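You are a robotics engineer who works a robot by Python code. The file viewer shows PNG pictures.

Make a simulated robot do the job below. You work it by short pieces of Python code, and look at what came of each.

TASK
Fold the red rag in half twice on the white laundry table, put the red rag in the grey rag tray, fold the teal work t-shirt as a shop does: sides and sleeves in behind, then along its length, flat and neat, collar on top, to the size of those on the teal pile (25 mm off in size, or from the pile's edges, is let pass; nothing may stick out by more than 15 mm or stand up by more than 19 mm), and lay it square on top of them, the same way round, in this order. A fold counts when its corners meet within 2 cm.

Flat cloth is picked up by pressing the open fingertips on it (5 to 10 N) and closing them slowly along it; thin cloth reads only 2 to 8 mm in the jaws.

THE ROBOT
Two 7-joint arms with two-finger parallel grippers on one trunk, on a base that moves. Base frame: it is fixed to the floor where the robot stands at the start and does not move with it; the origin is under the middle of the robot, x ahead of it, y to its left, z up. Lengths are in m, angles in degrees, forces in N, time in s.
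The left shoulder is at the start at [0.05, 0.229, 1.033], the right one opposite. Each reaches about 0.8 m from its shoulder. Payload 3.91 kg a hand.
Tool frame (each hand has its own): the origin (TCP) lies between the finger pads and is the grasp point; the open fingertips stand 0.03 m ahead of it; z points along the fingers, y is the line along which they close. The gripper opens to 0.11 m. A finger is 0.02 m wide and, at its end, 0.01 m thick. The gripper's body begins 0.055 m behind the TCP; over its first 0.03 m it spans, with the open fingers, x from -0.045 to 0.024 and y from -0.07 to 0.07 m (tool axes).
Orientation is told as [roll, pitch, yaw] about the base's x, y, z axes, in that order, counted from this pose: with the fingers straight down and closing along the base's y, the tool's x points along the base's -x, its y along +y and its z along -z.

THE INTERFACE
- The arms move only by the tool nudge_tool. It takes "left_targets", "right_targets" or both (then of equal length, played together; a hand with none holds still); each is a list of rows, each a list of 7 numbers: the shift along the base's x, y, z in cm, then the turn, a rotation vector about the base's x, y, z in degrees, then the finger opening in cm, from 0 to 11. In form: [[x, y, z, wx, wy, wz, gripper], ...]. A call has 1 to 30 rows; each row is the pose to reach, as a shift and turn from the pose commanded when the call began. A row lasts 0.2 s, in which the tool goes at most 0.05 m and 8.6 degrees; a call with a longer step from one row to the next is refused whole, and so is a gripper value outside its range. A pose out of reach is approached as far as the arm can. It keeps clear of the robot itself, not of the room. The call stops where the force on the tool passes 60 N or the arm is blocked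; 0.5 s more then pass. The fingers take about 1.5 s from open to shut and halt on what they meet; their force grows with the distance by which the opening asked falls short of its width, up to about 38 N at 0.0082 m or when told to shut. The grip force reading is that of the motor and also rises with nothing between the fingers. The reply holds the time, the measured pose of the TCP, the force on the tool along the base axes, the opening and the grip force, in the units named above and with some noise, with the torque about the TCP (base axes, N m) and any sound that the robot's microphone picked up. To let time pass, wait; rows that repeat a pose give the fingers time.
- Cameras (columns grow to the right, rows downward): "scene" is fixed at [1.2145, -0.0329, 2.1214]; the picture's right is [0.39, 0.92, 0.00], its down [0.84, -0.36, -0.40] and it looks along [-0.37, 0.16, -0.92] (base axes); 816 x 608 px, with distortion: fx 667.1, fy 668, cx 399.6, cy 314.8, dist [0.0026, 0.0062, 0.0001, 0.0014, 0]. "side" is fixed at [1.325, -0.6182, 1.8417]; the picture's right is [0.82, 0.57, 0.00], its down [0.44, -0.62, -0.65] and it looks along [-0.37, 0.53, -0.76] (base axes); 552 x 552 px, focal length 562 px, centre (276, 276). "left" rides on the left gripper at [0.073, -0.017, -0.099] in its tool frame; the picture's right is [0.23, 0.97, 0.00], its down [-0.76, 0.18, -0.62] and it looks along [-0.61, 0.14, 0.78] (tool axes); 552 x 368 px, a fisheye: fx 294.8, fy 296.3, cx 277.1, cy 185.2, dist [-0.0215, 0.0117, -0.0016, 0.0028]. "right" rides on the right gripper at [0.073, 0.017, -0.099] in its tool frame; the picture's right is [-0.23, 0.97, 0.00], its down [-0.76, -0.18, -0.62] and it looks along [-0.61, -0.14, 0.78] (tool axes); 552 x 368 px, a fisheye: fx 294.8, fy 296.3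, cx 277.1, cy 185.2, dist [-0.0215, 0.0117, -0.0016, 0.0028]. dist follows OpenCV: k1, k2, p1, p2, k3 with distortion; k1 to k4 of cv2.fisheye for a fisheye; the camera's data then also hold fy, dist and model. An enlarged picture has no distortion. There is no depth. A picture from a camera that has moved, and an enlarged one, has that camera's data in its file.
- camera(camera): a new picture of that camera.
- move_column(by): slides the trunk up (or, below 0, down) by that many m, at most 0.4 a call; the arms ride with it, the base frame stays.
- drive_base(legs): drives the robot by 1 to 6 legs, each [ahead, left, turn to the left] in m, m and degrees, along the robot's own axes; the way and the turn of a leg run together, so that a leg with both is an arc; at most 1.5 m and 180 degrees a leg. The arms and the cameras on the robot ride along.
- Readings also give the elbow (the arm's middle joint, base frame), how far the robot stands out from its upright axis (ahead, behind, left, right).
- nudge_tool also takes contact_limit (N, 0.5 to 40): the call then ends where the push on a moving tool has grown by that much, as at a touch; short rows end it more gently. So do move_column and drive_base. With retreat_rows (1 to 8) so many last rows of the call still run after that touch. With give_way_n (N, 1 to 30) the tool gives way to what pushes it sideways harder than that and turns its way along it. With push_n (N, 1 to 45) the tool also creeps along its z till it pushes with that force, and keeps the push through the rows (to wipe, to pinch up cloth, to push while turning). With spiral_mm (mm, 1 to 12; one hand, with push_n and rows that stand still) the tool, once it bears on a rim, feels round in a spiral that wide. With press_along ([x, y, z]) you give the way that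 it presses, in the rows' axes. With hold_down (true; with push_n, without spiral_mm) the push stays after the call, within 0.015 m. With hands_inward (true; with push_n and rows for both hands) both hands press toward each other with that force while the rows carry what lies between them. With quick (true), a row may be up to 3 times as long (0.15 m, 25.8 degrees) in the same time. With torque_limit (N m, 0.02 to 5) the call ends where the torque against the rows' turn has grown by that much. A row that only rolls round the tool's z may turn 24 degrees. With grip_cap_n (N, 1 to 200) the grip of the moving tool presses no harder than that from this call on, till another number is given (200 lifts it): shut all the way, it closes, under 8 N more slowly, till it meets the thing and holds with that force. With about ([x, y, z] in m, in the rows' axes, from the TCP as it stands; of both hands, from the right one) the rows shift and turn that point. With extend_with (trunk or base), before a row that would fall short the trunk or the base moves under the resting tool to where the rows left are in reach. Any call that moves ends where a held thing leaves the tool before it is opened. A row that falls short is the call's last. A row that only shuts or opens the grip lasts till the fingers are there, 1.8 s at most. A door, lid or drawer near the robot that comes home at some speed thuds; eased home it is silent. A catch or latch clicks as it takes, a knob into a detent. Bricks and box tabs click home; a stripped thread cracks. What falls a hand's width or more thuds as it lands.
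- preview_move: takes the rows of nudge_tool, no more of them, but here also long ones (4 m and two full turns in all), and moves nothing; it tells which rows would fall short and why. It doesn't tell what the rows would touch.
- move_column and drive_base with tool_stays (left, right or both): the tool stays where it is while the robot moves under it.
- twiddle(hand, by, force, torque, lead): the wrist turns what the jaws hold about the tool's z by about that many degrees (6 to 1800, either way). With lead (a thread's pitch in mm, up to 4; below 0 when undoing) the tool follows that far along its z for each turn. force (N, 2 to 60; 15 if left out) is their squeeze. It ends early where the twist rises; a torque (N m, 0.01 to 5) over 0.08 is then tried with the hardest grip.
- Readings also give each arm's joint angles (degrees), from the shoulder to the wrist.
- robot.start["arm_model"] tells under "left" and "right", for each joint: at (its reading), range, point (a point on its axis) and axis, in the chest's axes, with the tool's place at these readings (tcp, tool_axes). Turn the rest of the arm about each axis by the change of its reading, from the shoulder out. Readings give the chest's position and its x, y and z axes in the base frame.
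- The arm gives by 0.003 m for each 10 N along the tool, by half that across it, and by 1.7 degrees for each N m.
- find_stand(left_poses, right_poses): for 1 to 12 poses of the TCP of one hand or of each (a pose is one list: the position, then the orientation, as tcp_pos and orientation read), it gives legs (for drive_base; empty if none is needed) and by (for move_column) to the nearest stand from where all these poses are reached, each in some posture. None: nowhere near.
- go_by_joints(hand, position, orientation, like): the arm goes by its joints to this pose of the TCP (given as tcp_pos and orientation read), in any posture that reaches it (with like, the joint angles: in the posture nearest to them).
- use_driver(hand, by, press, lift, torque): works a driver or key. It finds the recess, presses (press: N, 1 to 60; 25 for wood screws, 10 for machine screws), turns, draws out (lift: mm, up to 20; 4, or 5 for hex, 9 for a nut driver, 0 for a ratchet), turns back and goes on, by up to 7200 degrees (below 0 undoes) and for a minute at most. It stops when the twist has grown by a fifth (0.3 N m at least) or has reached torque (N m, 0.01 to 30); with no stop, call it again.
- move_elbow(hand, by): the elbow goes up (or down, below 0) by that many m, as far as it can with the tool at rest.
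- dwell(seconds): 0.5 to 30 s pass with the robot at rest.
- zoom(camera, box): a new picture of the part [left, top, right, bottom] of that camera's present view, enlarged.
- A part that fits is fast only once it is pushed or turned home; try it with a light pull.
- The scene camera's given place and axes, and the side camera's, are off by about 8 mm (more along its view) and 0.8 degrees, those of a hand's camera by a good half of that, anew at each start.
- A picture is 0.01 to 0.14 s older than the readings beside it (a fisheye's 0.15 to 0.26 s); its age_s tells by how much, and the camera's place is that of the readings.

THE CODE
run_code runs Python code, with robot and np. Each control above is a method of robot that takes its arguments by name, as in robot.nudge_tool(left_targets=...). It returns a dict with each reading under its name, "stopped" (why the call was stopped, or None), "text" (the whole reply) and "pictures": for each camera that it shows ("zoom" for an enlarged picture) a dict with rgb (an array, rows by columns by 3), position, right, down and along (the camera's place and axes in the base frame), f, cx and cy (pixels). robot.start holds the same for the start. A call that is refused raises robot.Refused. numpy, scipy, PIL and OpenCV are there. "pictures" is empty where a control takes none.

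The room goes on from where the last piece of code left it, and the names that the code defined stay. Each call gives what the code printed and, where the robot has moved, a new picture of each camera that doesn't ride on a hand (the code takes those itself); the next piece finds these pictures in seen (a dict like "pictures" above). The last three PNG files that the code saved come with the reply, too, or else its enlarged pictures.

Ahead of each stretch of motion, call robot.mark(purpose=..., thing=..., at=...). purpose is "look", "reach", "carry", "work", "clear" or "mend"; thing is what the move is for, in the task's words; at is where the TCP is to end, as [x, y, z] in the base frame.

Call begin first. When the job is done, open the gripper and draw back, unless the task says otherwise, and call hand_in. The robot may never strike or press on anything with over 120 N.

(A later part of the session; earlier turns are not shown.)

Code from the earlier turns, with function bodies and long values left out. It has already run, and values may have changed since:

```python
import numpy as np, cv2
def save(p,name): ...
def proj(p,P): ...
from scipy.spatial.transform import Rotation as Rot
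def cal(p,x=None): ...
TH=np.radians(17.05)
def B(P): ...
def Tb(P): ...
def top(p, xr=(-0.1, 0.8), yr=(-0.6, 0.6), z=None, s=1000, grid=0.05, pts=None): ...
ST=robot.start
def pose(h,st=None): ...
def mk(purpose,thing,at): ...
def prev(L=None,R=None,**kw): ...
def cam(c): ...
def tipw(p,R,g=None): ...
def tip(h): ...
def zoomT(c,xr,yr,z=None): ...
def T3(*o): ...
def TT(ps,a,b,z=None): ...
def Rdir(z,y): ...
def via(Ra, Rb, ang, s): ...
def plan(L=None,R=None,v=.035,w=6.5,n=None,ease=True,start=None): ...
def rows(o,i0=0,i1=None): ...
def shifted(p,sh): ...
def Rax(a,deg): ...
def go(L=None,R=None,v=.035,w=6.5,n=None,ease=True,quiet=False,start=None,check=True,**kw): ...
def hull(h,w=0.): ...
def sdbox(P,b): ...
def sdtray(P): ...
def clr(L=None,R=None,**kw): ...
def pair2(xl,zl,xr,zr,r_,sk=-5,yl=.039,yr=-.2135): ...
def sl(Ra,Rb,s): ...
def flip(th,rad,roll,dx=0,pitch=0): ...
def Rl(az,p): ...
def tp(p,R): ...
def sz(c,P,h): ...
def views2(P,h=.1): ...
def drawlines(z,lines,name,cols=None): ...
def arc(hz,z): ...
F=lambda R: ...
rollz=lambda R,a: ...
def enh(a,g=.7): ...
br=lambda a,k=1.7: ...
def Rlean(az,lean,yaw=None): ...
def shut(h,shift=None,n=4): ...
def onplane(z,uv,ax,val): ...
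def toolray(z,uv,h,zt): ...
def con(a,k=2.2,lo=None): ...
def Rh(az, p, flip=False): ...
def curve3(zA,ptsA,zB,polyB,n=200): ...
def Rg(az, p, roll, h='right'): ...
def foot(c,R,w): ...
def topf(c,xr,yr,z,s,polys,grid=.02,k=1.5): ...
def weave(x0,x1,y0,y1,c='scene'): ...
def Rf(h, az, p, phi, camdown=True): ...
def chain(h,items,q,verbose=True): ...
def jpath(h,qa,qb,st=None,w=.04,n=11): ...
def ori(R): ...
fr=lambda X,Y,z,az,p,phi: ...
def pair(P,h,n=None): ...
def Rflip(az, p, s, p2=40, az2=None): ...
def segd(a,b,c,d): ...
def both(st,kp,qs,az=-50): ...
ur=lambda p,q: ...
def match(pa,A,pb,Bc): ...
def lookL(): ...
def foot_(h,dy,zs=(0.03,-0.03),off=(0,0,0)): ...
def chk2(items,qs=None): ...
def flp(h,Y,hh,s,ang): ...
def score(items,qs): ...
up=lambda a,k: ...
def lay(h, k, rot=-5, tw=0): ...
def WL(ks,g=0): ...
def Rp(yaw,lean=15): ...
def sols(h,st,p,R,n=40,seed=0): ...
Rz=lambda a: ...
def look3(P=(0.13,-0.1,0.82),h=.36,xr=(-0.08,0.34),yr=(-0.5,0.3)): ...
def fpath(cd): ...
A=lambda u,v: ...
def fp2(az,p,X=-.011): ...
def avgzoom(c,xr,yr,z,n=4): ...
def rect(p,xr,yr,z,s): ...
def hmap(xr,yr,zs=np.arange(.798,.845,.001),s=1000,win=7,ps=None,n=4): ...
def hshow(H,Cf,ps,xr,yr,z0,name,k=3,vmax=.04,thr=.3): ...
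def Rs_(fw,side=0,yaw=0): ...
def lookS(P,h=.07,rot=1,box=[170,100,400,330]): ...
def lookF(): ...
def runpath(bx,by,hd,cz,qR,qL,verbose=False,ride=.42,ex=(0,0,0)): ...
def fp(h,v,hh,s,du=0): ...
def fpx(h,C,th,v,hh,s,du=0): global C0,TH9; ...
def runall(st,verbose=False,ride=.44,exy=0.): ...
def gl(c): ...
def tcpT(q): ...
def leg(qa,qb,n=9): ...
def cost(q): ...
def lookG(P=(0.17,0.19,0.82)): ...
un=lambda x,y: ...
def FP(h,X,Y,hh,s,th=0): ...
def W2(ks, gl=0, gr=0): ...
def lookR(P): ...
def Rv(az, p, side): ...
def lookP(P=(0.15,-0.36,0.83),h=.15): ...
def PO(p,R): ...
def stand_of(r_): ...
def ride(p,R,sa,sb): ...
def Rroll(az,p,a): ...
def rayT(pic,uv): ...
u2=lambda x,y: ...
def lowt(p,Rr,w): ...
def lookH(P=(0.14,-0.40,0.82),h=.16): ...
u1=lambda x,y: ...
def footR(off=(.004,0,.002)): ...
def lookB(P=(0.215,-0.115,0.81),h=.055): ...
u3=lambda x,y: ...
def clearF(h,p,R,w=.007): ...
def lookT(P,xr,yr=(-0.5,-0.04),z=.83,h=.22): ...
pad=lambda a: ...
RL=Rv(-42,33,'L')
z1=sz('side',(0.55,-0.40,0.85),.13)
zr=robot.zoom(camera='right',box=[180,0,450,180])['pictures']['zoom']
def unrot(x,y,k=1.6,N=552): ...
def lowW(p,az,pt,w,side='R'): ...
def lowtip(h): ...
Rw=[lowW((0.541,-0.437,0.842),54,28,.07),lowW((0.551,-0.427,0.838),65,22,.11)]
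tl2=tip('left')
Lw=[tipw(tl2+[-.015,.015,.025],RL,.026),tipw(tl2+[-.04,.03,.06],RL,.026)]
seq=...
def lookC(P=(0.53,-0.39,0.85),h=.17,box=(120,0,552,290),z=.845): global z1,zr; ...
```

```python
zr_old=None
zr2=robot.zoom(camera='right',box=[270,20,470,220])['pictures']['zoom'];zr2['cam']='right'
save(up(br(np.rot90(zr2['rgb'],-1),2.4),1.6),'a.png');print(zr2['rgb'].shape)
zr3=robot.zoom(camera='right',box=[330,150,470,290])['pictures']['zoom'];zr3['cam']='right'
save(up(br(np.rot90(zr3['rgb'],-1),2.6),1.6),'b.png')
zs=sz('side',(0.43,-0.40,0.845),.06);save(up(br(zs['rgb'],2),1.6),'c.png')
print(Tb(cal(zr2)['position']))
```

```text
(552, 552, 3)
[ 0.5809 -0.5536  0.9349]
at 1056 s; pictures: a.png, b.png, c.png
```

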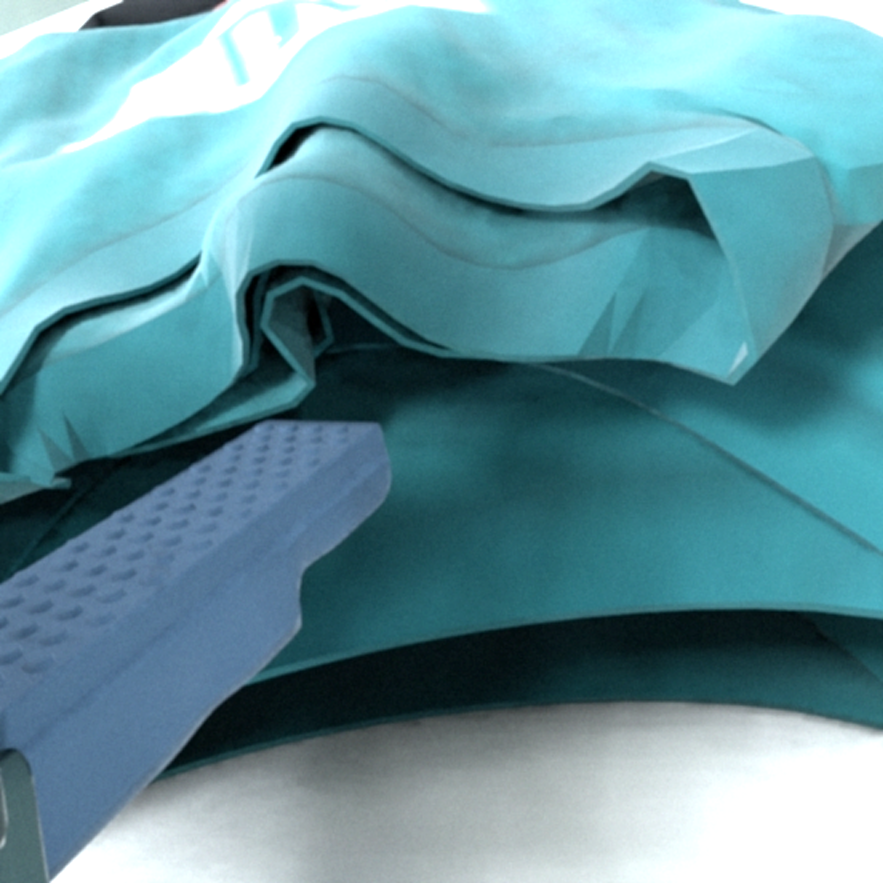

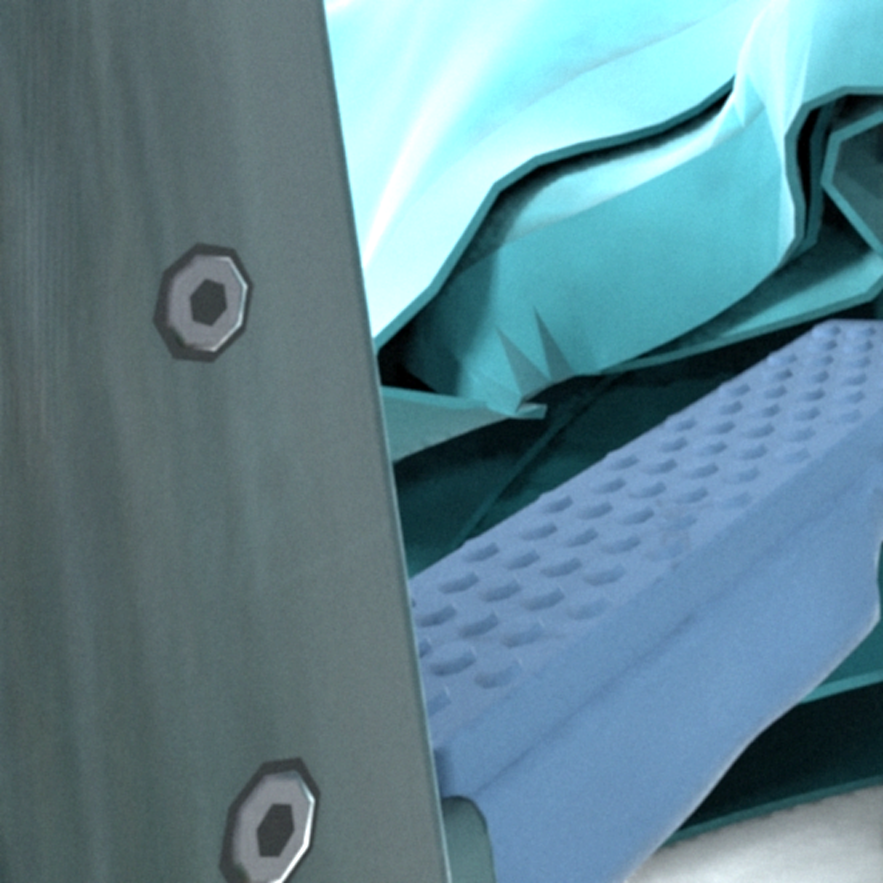

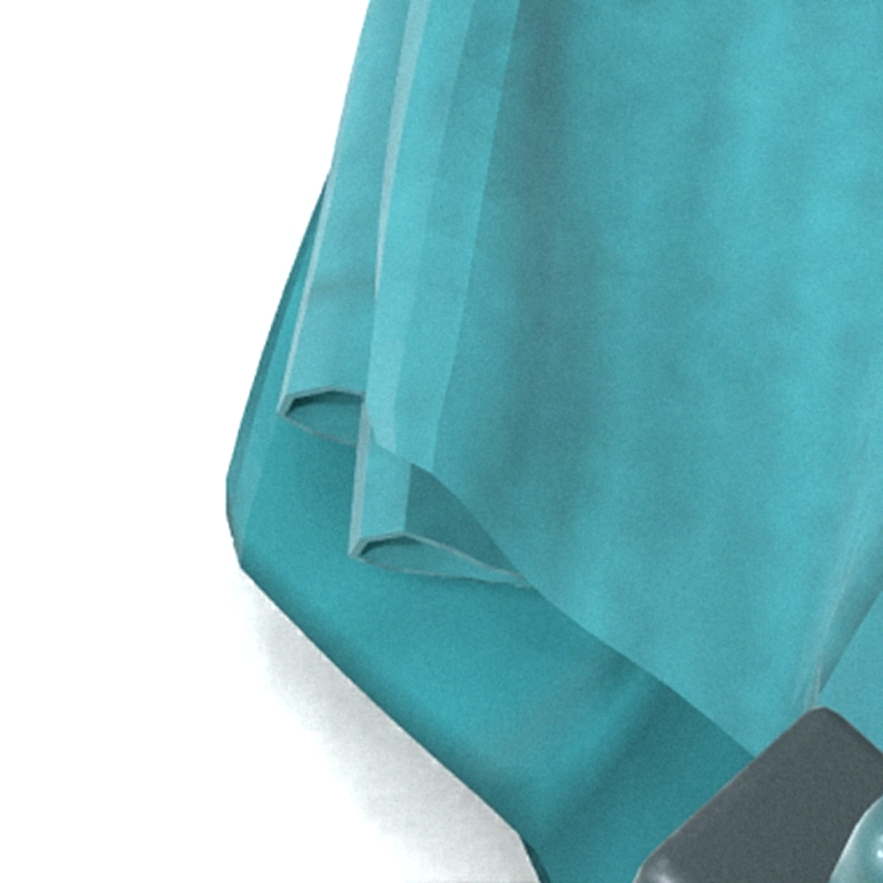

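```python
o1=np.array([0.5134,-0.5677,0.9181])
old=dict(base=(0.551,-0.388,0.828),apex_in=(0.560,-0.385,0.846),apex=(0.562,-0.385,0.852),wall=(0.548,-0.385,0.842),farfoot=(0.584,-0.4,0.828))
new=dict(base=(313,383),apex_in=(302,282),apex=(295,263),wall=(265,325),farfoot=(445,355))
o2=Tb(cal(zr2)['position'])
for k in old:
    d1=np.array(old[k])-o1;d2=onplane(zr2,unrot(*new[k]),2,.83)-o2
    t=np.linalg.lstsq(np.c_[d1,-d2],o2-o1,rcond=None)[0];a=o1+d1*t[0];b=o2+d2*t[1];print(k,((a+b)/2).round(4),np.linalg.norm(a-b).round(4))
# finger tip corners as the camera sees them, against told
p,R_=pose('right');w=ST['right_width'];yu=R_[:,1]*np.sign(R_[2,1])
for s in (-1,1):
    c=p+R_[:,2]*.03-yu*(w/2)+R_[:,0]*.01*s;u=np.array(proj(cal(zr2),B([c]))).reshape(2);print(c.round(4),((551-u[1])*1.6).round(),(u[0]*1.6).round())
print('peak low',onplane(zr2,unrot(730,383),2,.834).round(3))
# pile collar seam, first view point was ray through (0.592,-0.43,0.828)
for xy in [(883,555),(800,497),(700,432),(600,385),(540,365)]:
    d1=np.array((0.592,-0.43,0.828))-o1;d2=onplane(zr2,unrot(*xy),2,.83)-o2
    t=np.linalg.lstsq(np.c_[d1,-d2],o2-o1,rcond=None)[0];a=o1+d1*t[0];b=o2+d2*t[1];print(xy,((a+b)/2).round(4),np.linalg.norm(a-b).round(4))
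```

```text
base [ 0.5489 -0.3965  0.8332] 0.0017
apex_in [ 0.5553 -0.4009  0.8541] 0.0036
apex [ 0.5562 -0.4052  0.8606] 0.0025
wall [ 0.5453 -0.3979  0.8481] 0.0013
farfoot [ 0.5746 -0.4185  0.8421] 0.0075
[ 0.5436 -0.4187  0.8482] 256.0 401.0
[ 0.5617 -0.4272  0.8482] 370.0 403.0
peak low [ 0.61  -0.425  0.834]
(883, 555) [ 0.6118 -0.4193  0.8096] 0.0271
(800, 497) [ 0.6131 -0.4052  0.804 ] 0.0158
(700, 432) [ 0.6073 -0.4036  0.8103] 0.0007
(600, 385) [ 0.5947 -0.4202  0.8285] 0.0117
(540, 365) [ 0.5867 -0.4333  0.8404] 0.0171
at 1056 s; pictures: none, as the robot has not moved
```

```python
xr=(0.37,0.69);yr=(-0.47,-0.07)
H,Cf,ps=hmap(xr,yr,zs=np.arange(.815,.895,.001))
try: hshow(H,Cf,ps,xr,yr,.829,'a.png',vmax=.055,k=3)
except Exception as e: print(e)
print(np.percentile(H[Cf>.5]-.829,[5,25,50,75,95,99]))
cl=cam('left');save(up(br(np.rot90(cl['rgb'],1),1.8),2),'b.png')
```

```text
operands could not be broadcast together with remapped shapes [original->remapped]: (319,399)  and requested shape (319,398)
[-0.007  0.025  0.033  0.039  0.048  0.058]
at 1056 s; pictures: b.png
```

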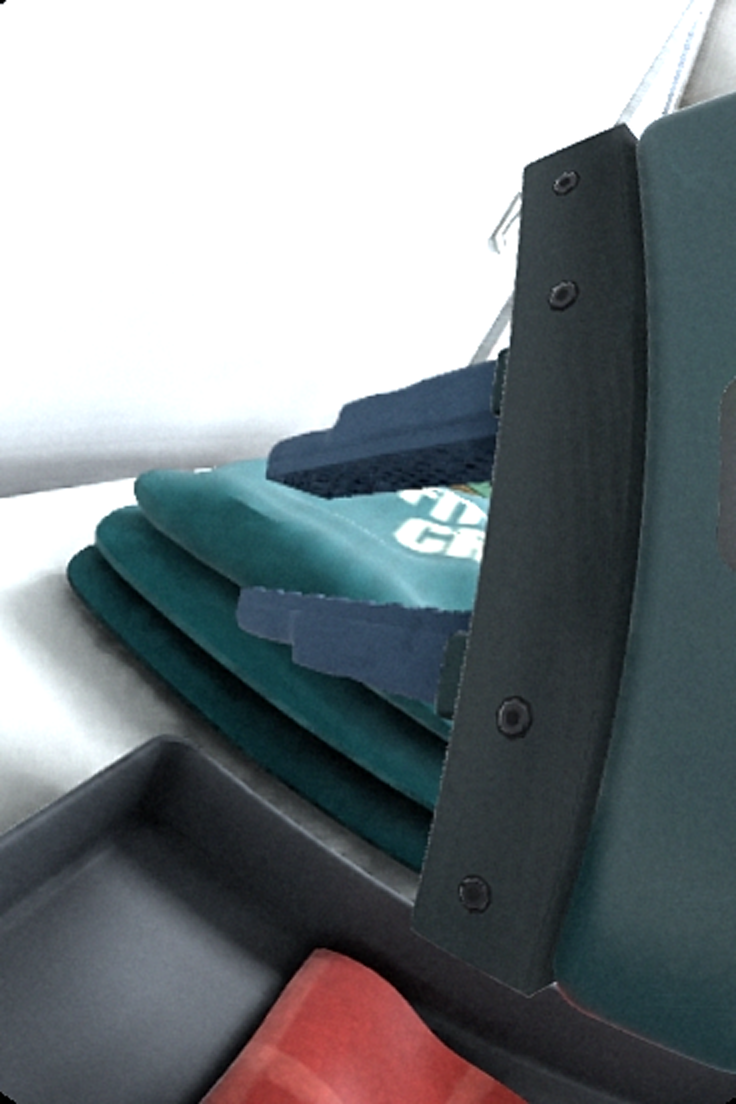

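```python
def hshow(H,Cf,ps,xr,yr,z0,name,k=3,vmax=.04,thr=.3):
    s=1000;g=rect(ps[0],xr,yr,cv2.medianBlur(H.astype(np.float32),5),s)[...,1];g=np.clip(g/np.median(g[g>5])*.8,0,1.2)
    col=cv2.applyColorMap(np.clip((H-z0)/vmax*255,0,255).astype(np.uint8),cv2.COLORMAP_TURBO)[...,::-1].astype(float);col[Cf<thr]=128
    im=up(np.clip(col*g[...,None],0,255).astype(np.uint8),k).copy()
    for X in np.arange(np.ceil(xr[0]/.02)*.02+.0,xr[1],.02):
        for Y in np.arange(np.ceil(yr[0]/.02)*.02,yr[1],.02):
            i,j=int((xr[1]-X)*s),int((yr[1]-Y)*s)
            if 0<=i<H.shape[0] and 0<=j<H.shape[1] and Cf[i,j]>thr: cv2.putText(im,str(int(round((H[i,j]-z0)*1000))),(int(j*k)-9,int(i*k)+5),0,.45,(255,255,255),1)
            if Y+.02>=yr[1]: cv2.putText(im,'%d'%round(X*100),(0,int(i*k)+5),0,.45,(0,0,0),1)
            if X+.02>=xr[1]: cv2.putText(im,'%d'%round(Y*100),(int(j*k)-9,12),0,.45,(0,0,0),1)
    save(im,name)
hshow(H,Cf,ps,xr,yr,.829,'a.png',vmax=.06,k=3)
```

```text
at 1056 s; pictures: a.png
```

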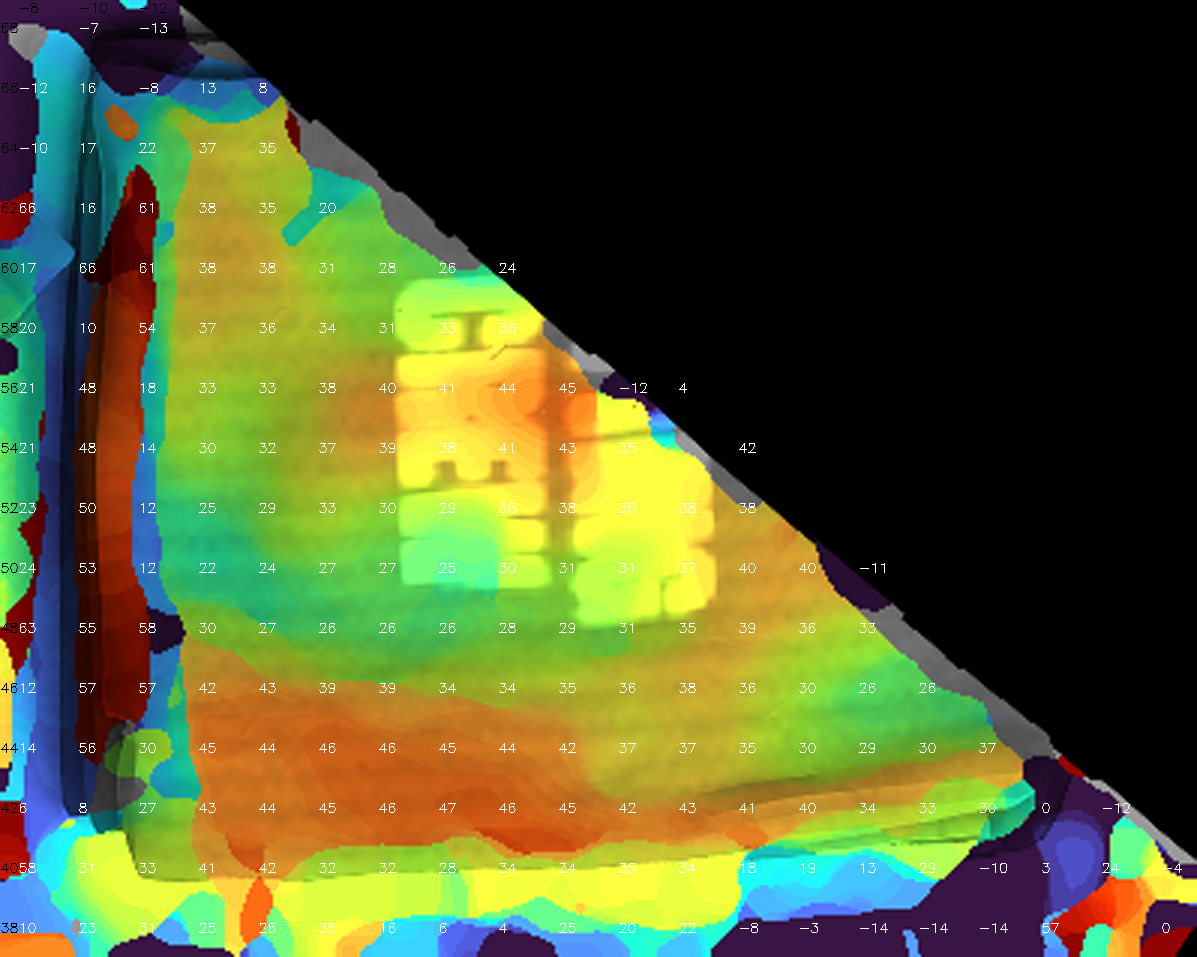

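```python
W1=lowW((0.556,-0.418,0.829),66,20,.11)
mk('reach','teal work t-shirt',W1[0])
r=go(R=[W1],v=.004,w=1,contact_limit=2.5)
print(lowtip('right'))
def lookM(box=(270,20,470,220)):
    global zr2,zs
    zr2=robot.zoom(camera='right',box=list(box))['pictures']['zoom'];zr2['cam']='right'
    save(up(br(np.rot90(zr2['rgb'],-1),2.4),1.6),'a.png')
    xr=(0.36,0.70);yr=(-0.5,-0.2)
    zs=zoomT('side',xr,yr,.845);save(br(top(zs,xr,yr,.845,2600,.02),1.8),'b.png')
lookM()
```

```text
t 1056.7 stopped stopped in row 2 (right hand): the force on the tool changed by as much as was asked; the commanded pose now lies on the row's line, as far along as the tool got robot [-0.151 -0.245 -2.65   1.003]
  left [ 0.5857 -0.0714  0.8901] z [ 0.62 -0.56 -0.55] y [ 0.41 -0.36  0.84] w 0.0264 F [-0.  -0.1  0.2] gf 0.1 elb [0.18 0.13 0.97] [ 82  34 -73  54 -77  43  59]
  right [ 0.5502 -0.4296  0.9095] z [ 0.39  0.84 -0.37] y [-0.16 -0.34 -0.93] w 0.1099 F [-0.7 -1.3 -0.3] gf 0.1 elb [ 0.17 -0.59  0.97] [  81   23  -66   32  132  -65 -164]
[ 0.5518 -0.4262  0.8381]
at 1057 s; pictures: scene, side, a.png, b.png
```

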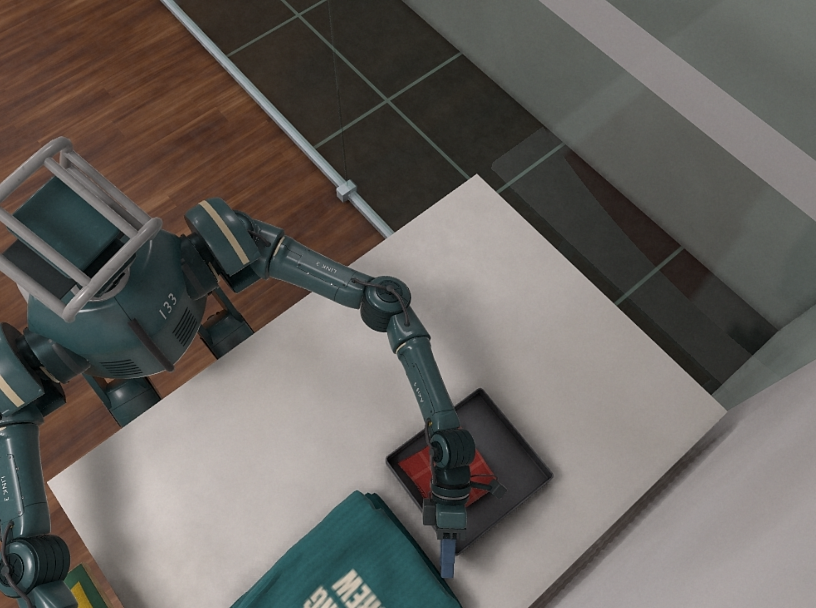

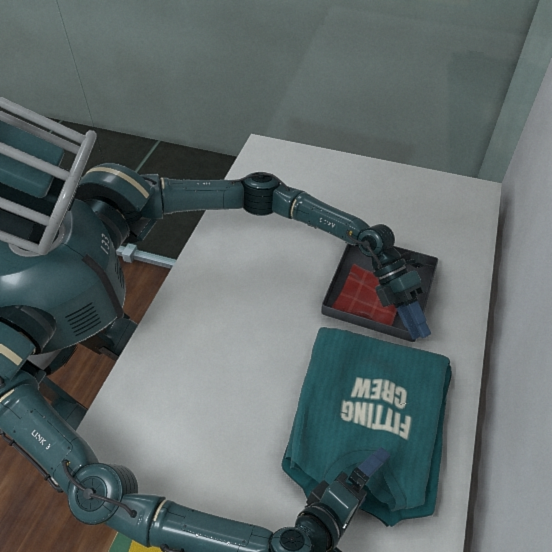

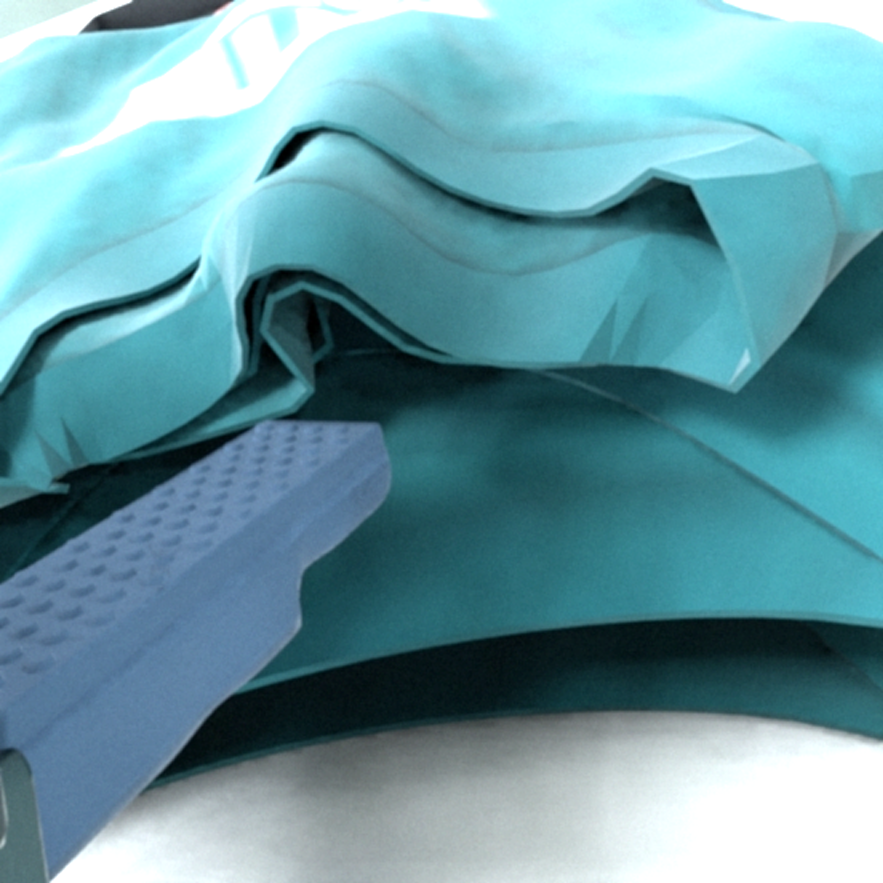

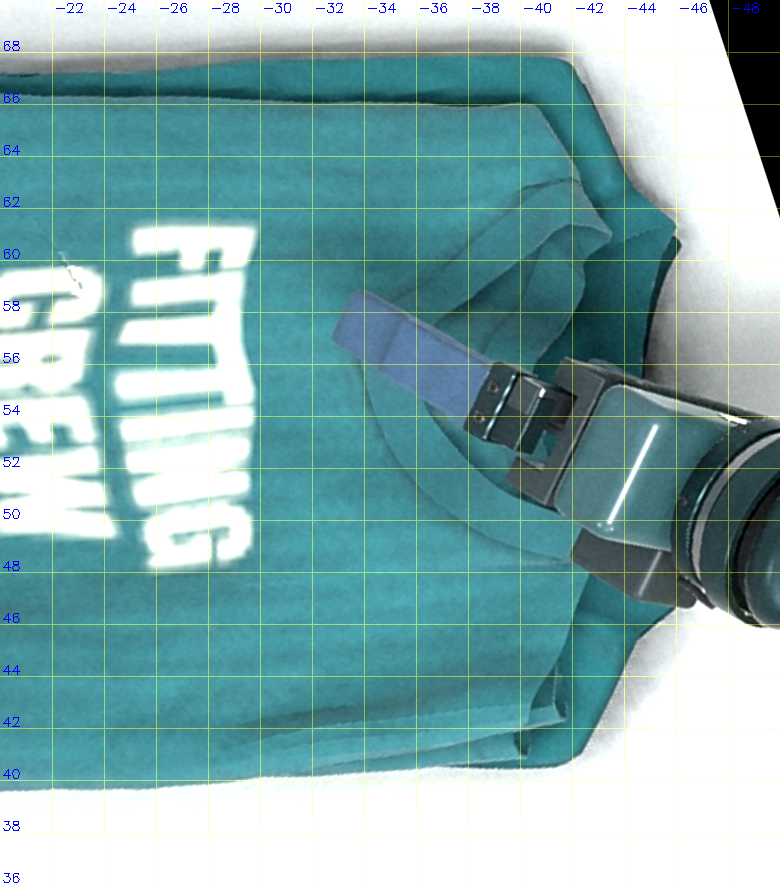

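```python
r=go(R=[W1],v=.004,w=1,contact_limit=4)
print(lowtip('right'));lookM()
```

```text
t 1057.8 stopped stopped in row 3 (right hand): the force on the tool changed by as much as was asked; the commanded pose now lies on the row's line, as far along as the tool got robot [-0.151 -0.245 -2.65   1.003]
  left [ 0.5857 -0.0714  0.8902] z [ 0.62 -0.56 -0.55] y [ 0.41 -0.36  0.84] w 0.0264 F [-0.2 -0.2  0.4] gf 0.0 elb [0.18 0.13 0.97] [ 82  34 -73  54 -77  43  59]
  right [ 0.5498 -0.4294  0.9086] z [ 0.39  0.85 -0.36] y [-0.15 -0.33 -0.93] w 0.1096 F [-0.7 -1.9  0.2] gf 0.0 elb [ 0.18 -0.59  0.97] [  81   22  -65   31  132  -65 -166]
[ 0.5518 -0.4257  0.8373]
at 1058 s; pictures: scene, side, a.png, b.png
```

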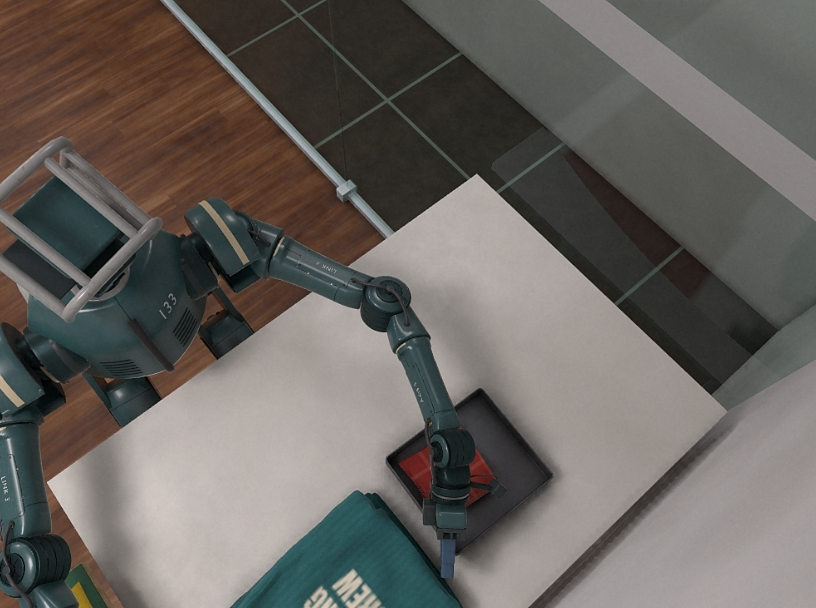

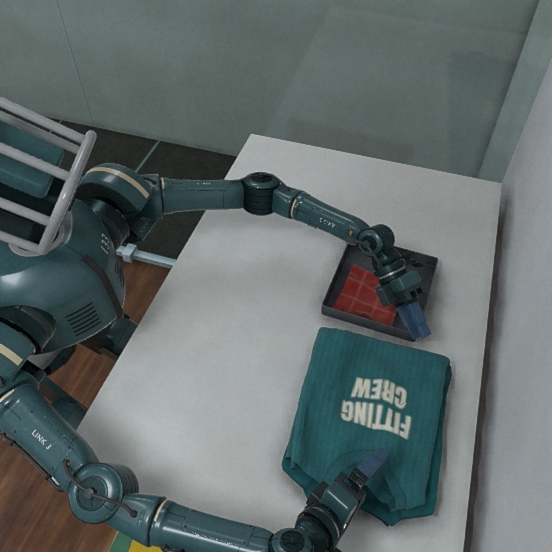

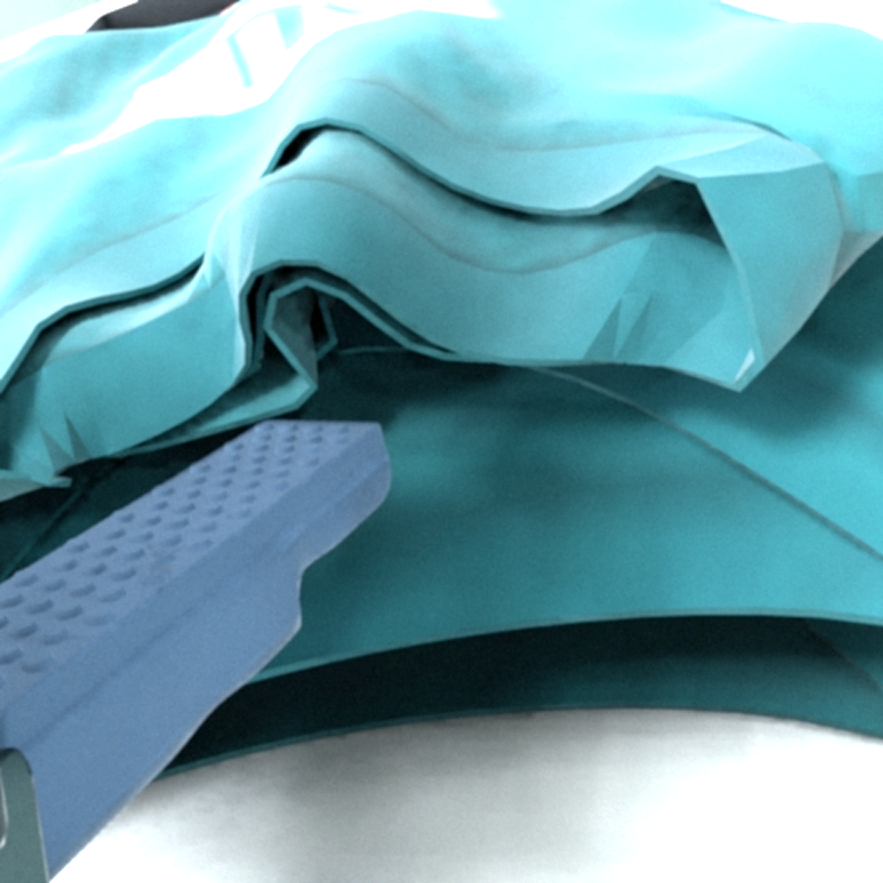

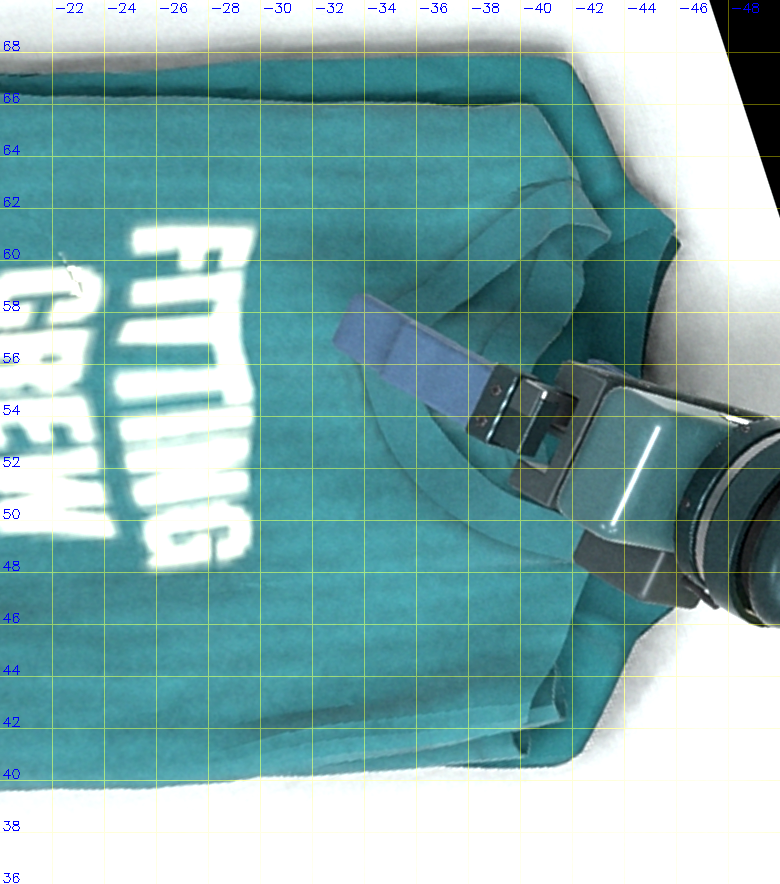

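```python
print(r['text'])
Rb=Rot.from_euler('z',-TH).as_matrix()
F0=np.array([-0.2,-1.0,-0.6]);
F=np.array(r['right_ft_force']);M=np.array(r['right_wrist_torque']);print(Rb@F,Rb@M)
p,R_=pose('right');print(p,lowtip('right')-p)
```

```text
time: 1057.8
left_tcp_pos: [1.175, 0.0956, 0.8902]
left_orientation: [56.9, -0.1, -114.9]
left_ft_force: [-0.1, -0.2, 0.4]
left_wrist_torque: [0.03, 0.02, 0.02]
left_width: 0.0264
left_gripper_force: 0.0
left_joint angles: [81.5, 34.0, -73.2, 54.4, -77.3, 43.3, 59.4]
left_elbow: [0.731, 0.166, 0.9689]
right_tcp_pos: [1.2456, -0.2573, 0.9086]
right_orientation: [-68.6, 0.2, 172.5]
right_ft_force: [-0.1, -2.0, 0.2]
right_wrist_torque: [0.2, -0.08, 0.0]
right_width: 0.1096
right_gripper_force: 0.0
right_joint angles: [81.2, 22.3, -65.4, 31.0, 132.1, -65.3, -165.5]
right_elbow: [0.9348, -0.521, 0.9671]
right joints allow a turn about the tool's z of: [340.0, 0.0]
trunk travel left (down, up): [-0.223, 0.28]
robot x, y, heading: [0.5219, -0.2866, 14.4]
stands out: [0.76, 0.3, 0.45, 0.4]
chest position: [0.5218, -0.2873, 1.0033]
chest axes: [[0.9682, 0.2501, 0.0001], [-0.2501, 0.9682, 0.0001], [-0.0001, -0.0001, 1.0]]
stops so far: 1
stopped in row 3 (right hand): the force on the tool changed by as much as was asked; the commanded pose now lies on the row's line, as far along as the tool got
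[-0.682  -1.8828  0.2   ] [ 0.1678 -0.1351  0.    ]
[ 0.5498 -0.4294  0.9086] [ 0.002   0.0037 -0.0713]
at 1058 s; pictures: none, as the robot has not moved
```

```python
pts=[(150,448),(295,408),(317,385),(268,328),(278,298),(308,283),(345,300),(422,348),(455,358),(560,362),(680,368),(738,388)]
for xy in pts: print(xy,[onplane(zr2,unrot(*xy),1,Y).round(3) for Y in (-.40,-.41)],onplane(zr2,unrot(*xy),2,.8405).round(3))
im=np.ascontiguousarray(up(br(np.rot90(zr2['rgb'],-1),2.4),1.6))
def drawtip(im,pic,c,az,pt,col):
    R_=Rv(az,pt,'R');yu=R_[:,1]*np.sign(R_[2,1]);Q=[np.array(c)+R_[:,0]*a+yu*b for a,b in((-.01,0),(.01,0),(.01,.01),(-.01,.01))]
    u=np.array(proj(cal(pic),B(np.array(Q)))).reshape(-1,2);xy=np.c_[(551-u[:,1])*1.6+10,u[:,0]*1.6+21].astype(np.int32);cv2.polylines(im,[xy],True,col,1)
drawtip(im,zr2,lowtip('right'),65.5,21.4,(255,255,0))
drawtip(im,zr2,(0.560,-0.408,0.8395),66,20,(255,0,0))
save(im,'a.png')
```

```text
(150, 448) [array([ 0.517, -0.4  ,  0.832]), array([ 0.521, -0.41 ,  0.838])] [ 0.522 -0.413  0.84 ]
(295, 408) [array([ 0.545, -0.4  ,  0.832]), array([ 0.548, -0.41 ,  0.838])] [ 0.548 -0.413  0.84 ]
(317, 385) [array([ 0.551, -0.4  ,  0.835]), array([ 0.553, -0.41 ,  0.841])] [ 0.552 -0.409  0.84 ]
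(268, 328) [array([ 0.546, -0.4  ,  0.848]), array([ 0.549, -0.41 ,  0.854])] [ 0.543 -0.386  0.84 ]
(278, 298) [array([ 0.55 , -0.4  ,  0.853]), array([ 0.552, -0.41 ,  0.858])] [ 0.545 -0.375  0.84 ]
(308, 283) [array([ 0.556, -0.4  ,  0.854]), array([ 0.558, -0.41 ,  0.859])] [ 0.552 -0.373  0.84 ]
(345, 300) [array([ 0.561, -0.4  ,  0.849]), array([ 0.562, -0.41 ,  0.855])] [ 0.559 -0.384  0.84 ]
(422, 348) [array([ 0.57 , -0.4  ,  0.836]), array([ 0.571, -0.41 ,  0.843])] [ 0.571 -0.406  0.84 ]
(455, 358) [array([ 0.575, -0.4  ,  0.833]), array([ 0.575, -0.41 ,  0.839])] [ 0.575 -0.412  0.84 ]
(560, 362) [array([ 0.591, -0.4  ,  0.827]), array([ 0.59 , -0.41 ,  0.834])] [ 0.59 -0.42  0.84]
(680, 368) [array([ 0.609, -0.4  ,  0.82 ]), array([ 0.607, -0.41 ,  0.827])] [ 0.604 -0.428  0.84 ]
(738, 388) [array([ 0.616, -0.4  ,  0.814]), array([ 0.614, -0.41 ,  0.822])] [ 0.609 -0.435  0.84 ]
at 1058 s; pictures: a.png
```

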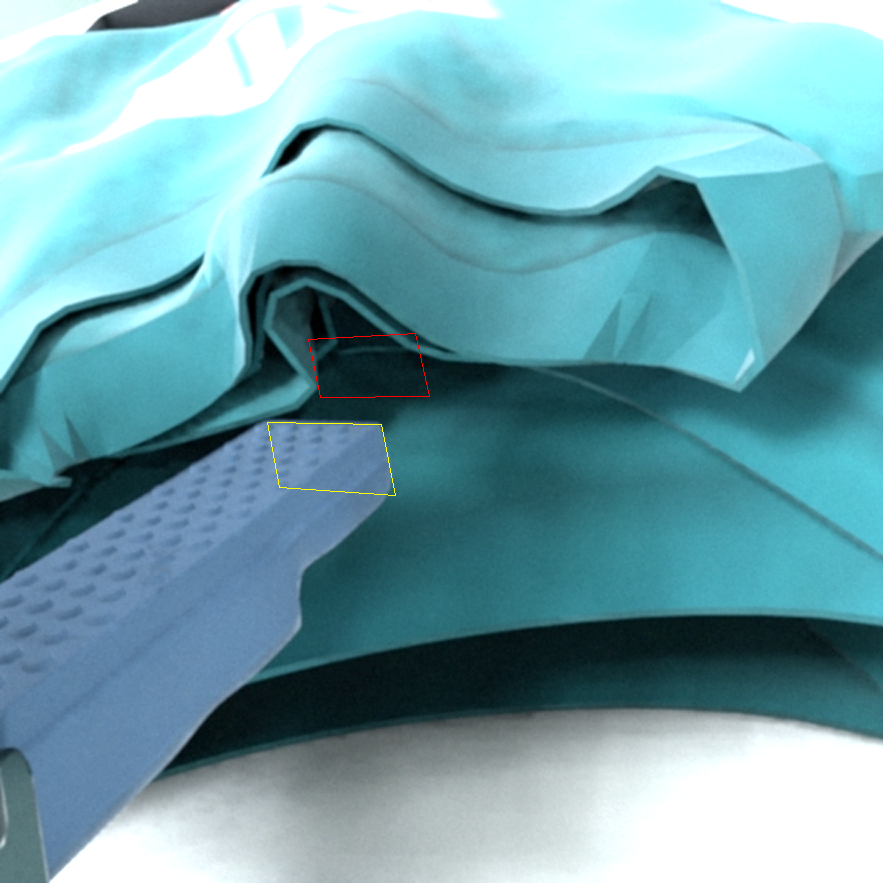

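```python
Wp=[lowW((0.558,-0.423,0.840),64,20,.11),lowW((0.5625,-0.417,0.8395),64,20,.11),lowW((0.557,-0.406,0.8395),65,20,.11),lowW((0.551,-0.396,0.8395),66,20,.11)]
mk('work','teal work t-shirt',Wp[-1][0])
r=go(R=Wp,v=.005,w=1.5,contact_limit=8)
print(lowtip('right'));lookM()
```

```text
t 1060.0 stopped None robot [-0.151 -0.245 -2.65   1.003]
  left [ 0.5857 -0.0715  0.8902] z [ 0.62 -0.56 -0.55] y [ 0.41 -0.36  0.84] w 0.0264 F [-0.2 -0.1  0.3] gf 0.1 elb [0.18 0.13 0.97] [ 82  34 -73  54 -77  43  59]
  right [ 0.5484 -0.4016  0.9113] z [ 0.38  0.86 -0.33] y [-0.14 -0.3  -0.94] w 0.1099 F [-0.4 -1.1 -0.7] gf 0.1 elb [ 0.18 -0.59  0.96] [  80   21  -64   35  132  -62 -164]
[ 0.5508 -0.3953  0.8401]
at 1060 s; pictures: scene, side, a.png, b.png
```

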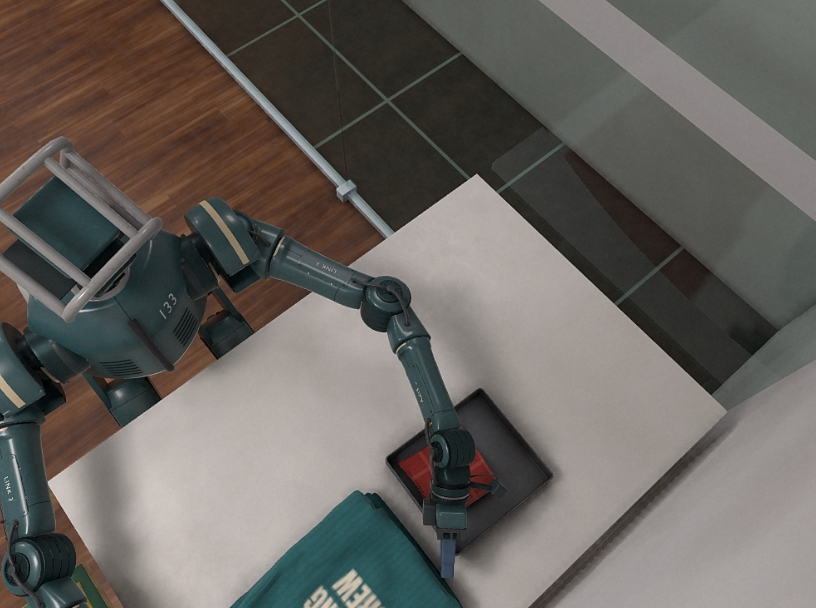

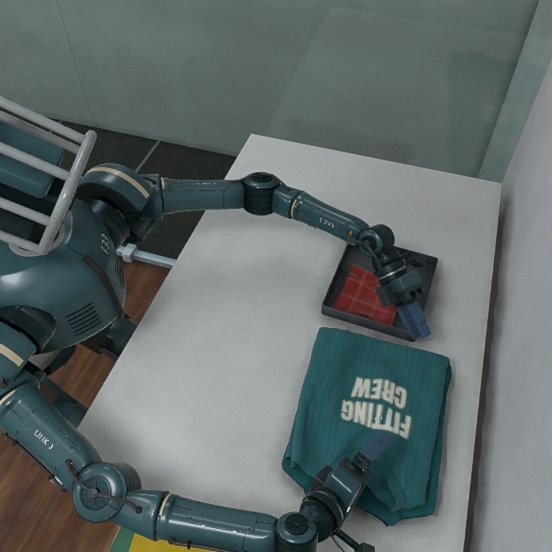

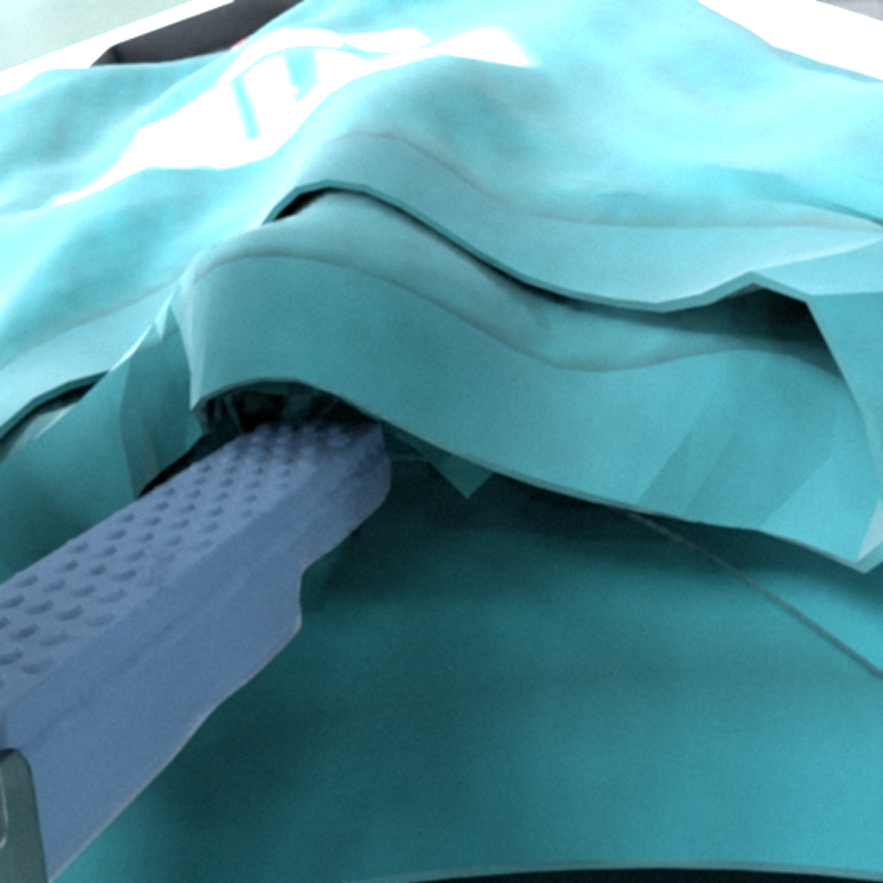

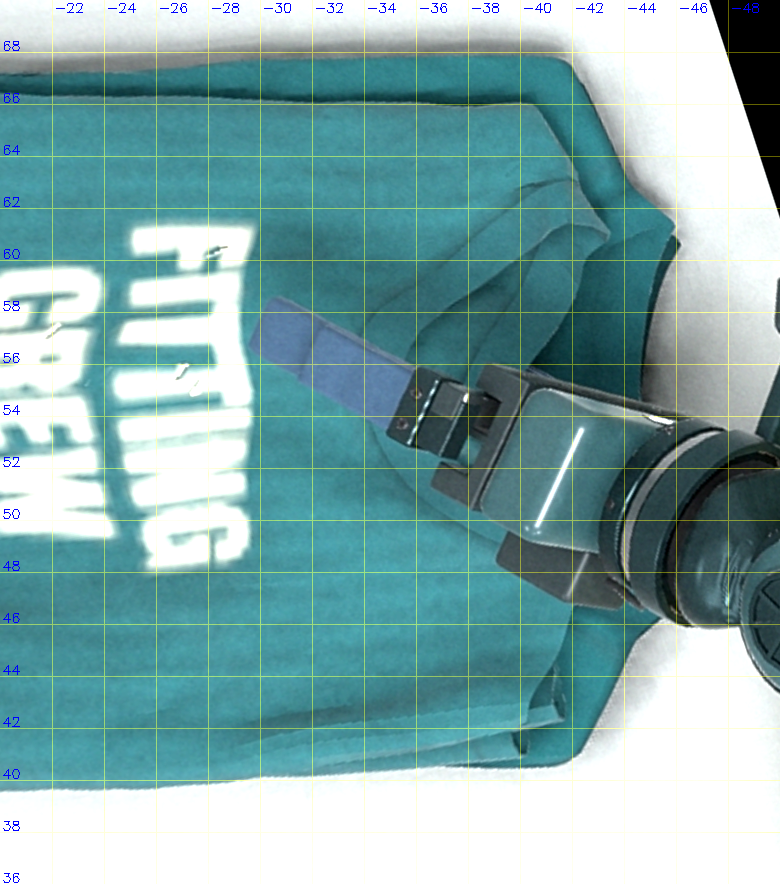

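```python
def darkzoom(box,name,gam=.5,n=4,cam_='right',rot=-1):
    I=np.mean([robot.zoom(camera=cam_,box=list(box))['pictures']['zoom']['rgb'].astype(float) for i in range(n)],0)
    I=np.clip(I/np.percentile(I,97),0,1)**gam*255;save(up(np.rot90(I,rot).astype(np.uint8),1.6),name)
darkzoom((335,110,405,180),'a.png')
darkzoom((330,150,470,290),'b.png')
```

```text
at 1060 s; pictures: a.png, b.png
```

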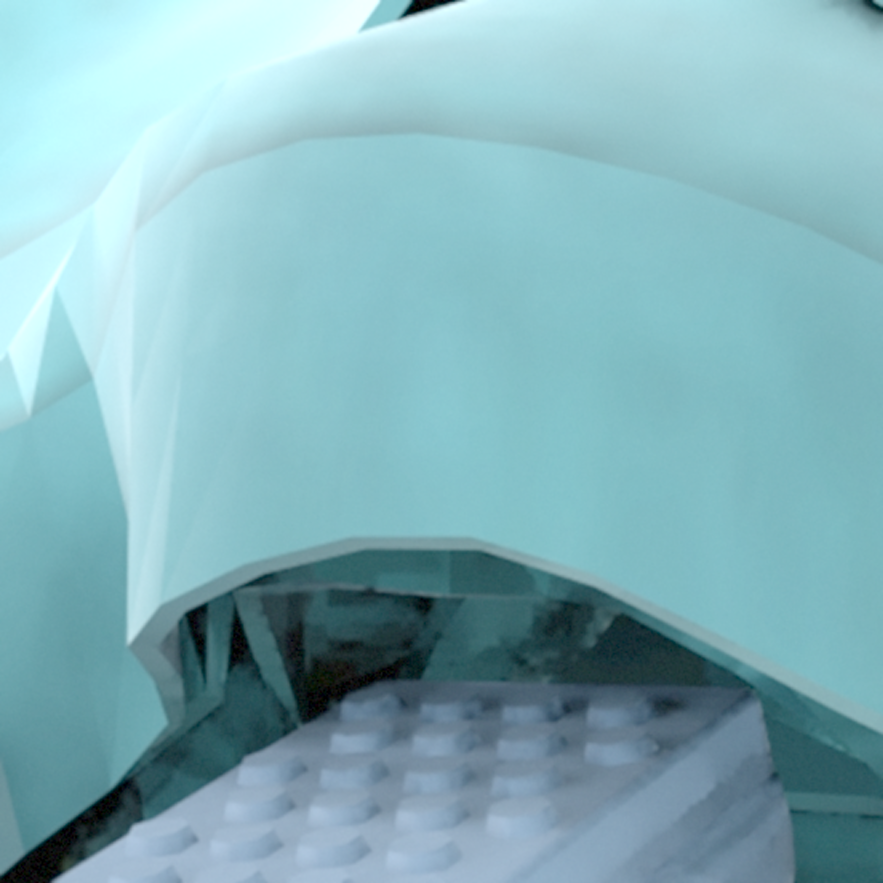

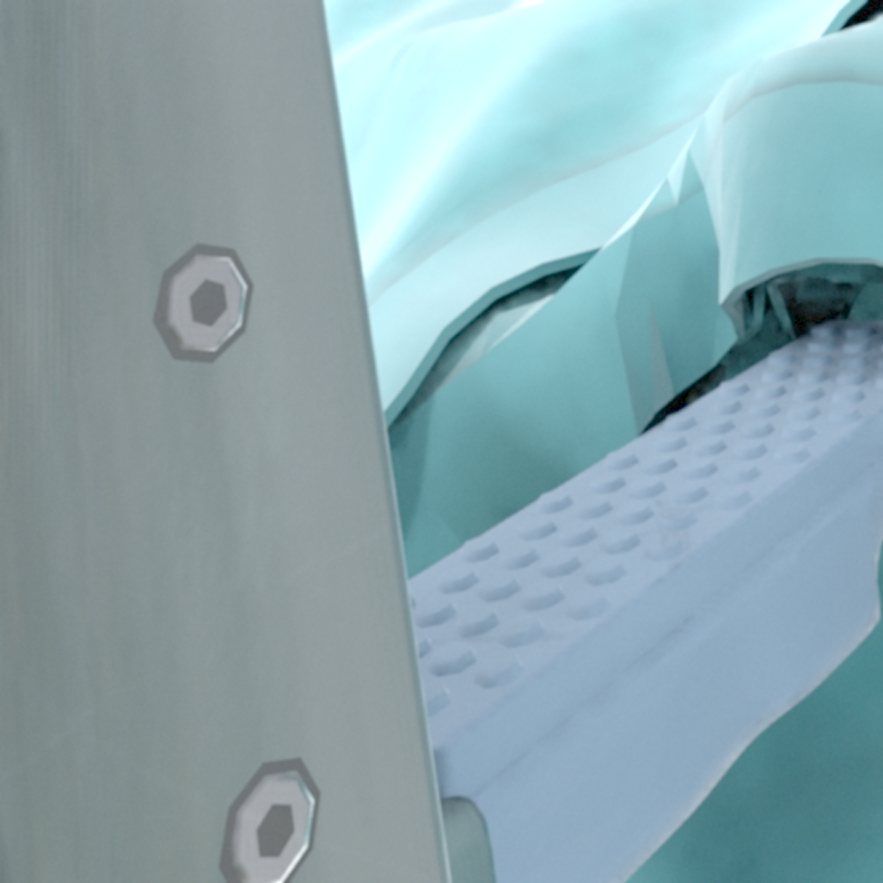

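```python
Wp=[lowW((0.554,-0.392,0.839),66,19,.11),lowW((0.557,-0.384,0.839),66,18,.11)]
mk('work','teal work t-shirt',Wp[-1][0])
r=go(R=Wp,v=.005,w=1.5,contact_limit=8)
print(lowtip('right'));lookM();darkzoom((335,110,425,200),'c.png')
```

```text
t 1061.8 stopped None robot [-0.151 -0.245 -2.65   1.003]
  left [ 0.5858 -0.0713  0.8901] z [ 0.62 -0.56 -0.55] y [ 0.41 -0.36  0.84] w 0.0264 F [ 0.1 -0.   0.2] gf 0.0 elb [0.18 0.13 0.97] [ 82  34 -73  54 -77  43  59]
  right [ 0.5548 -0.3912  0.9095] z [ 0.39  0.87 -0.31] y [-0.12 -0.28 -0.95] w 0.1099 F [-0.6 -1.1 -0.4] gf 0.1 elb [ 0.18 -0.57  0.96] [  80   19  -62   31  132  -62 -166]
[ 0.5585 -0.3836  0.8385]
at 1062 s; pictures: scene, side, a.png, b.png, c.png
```

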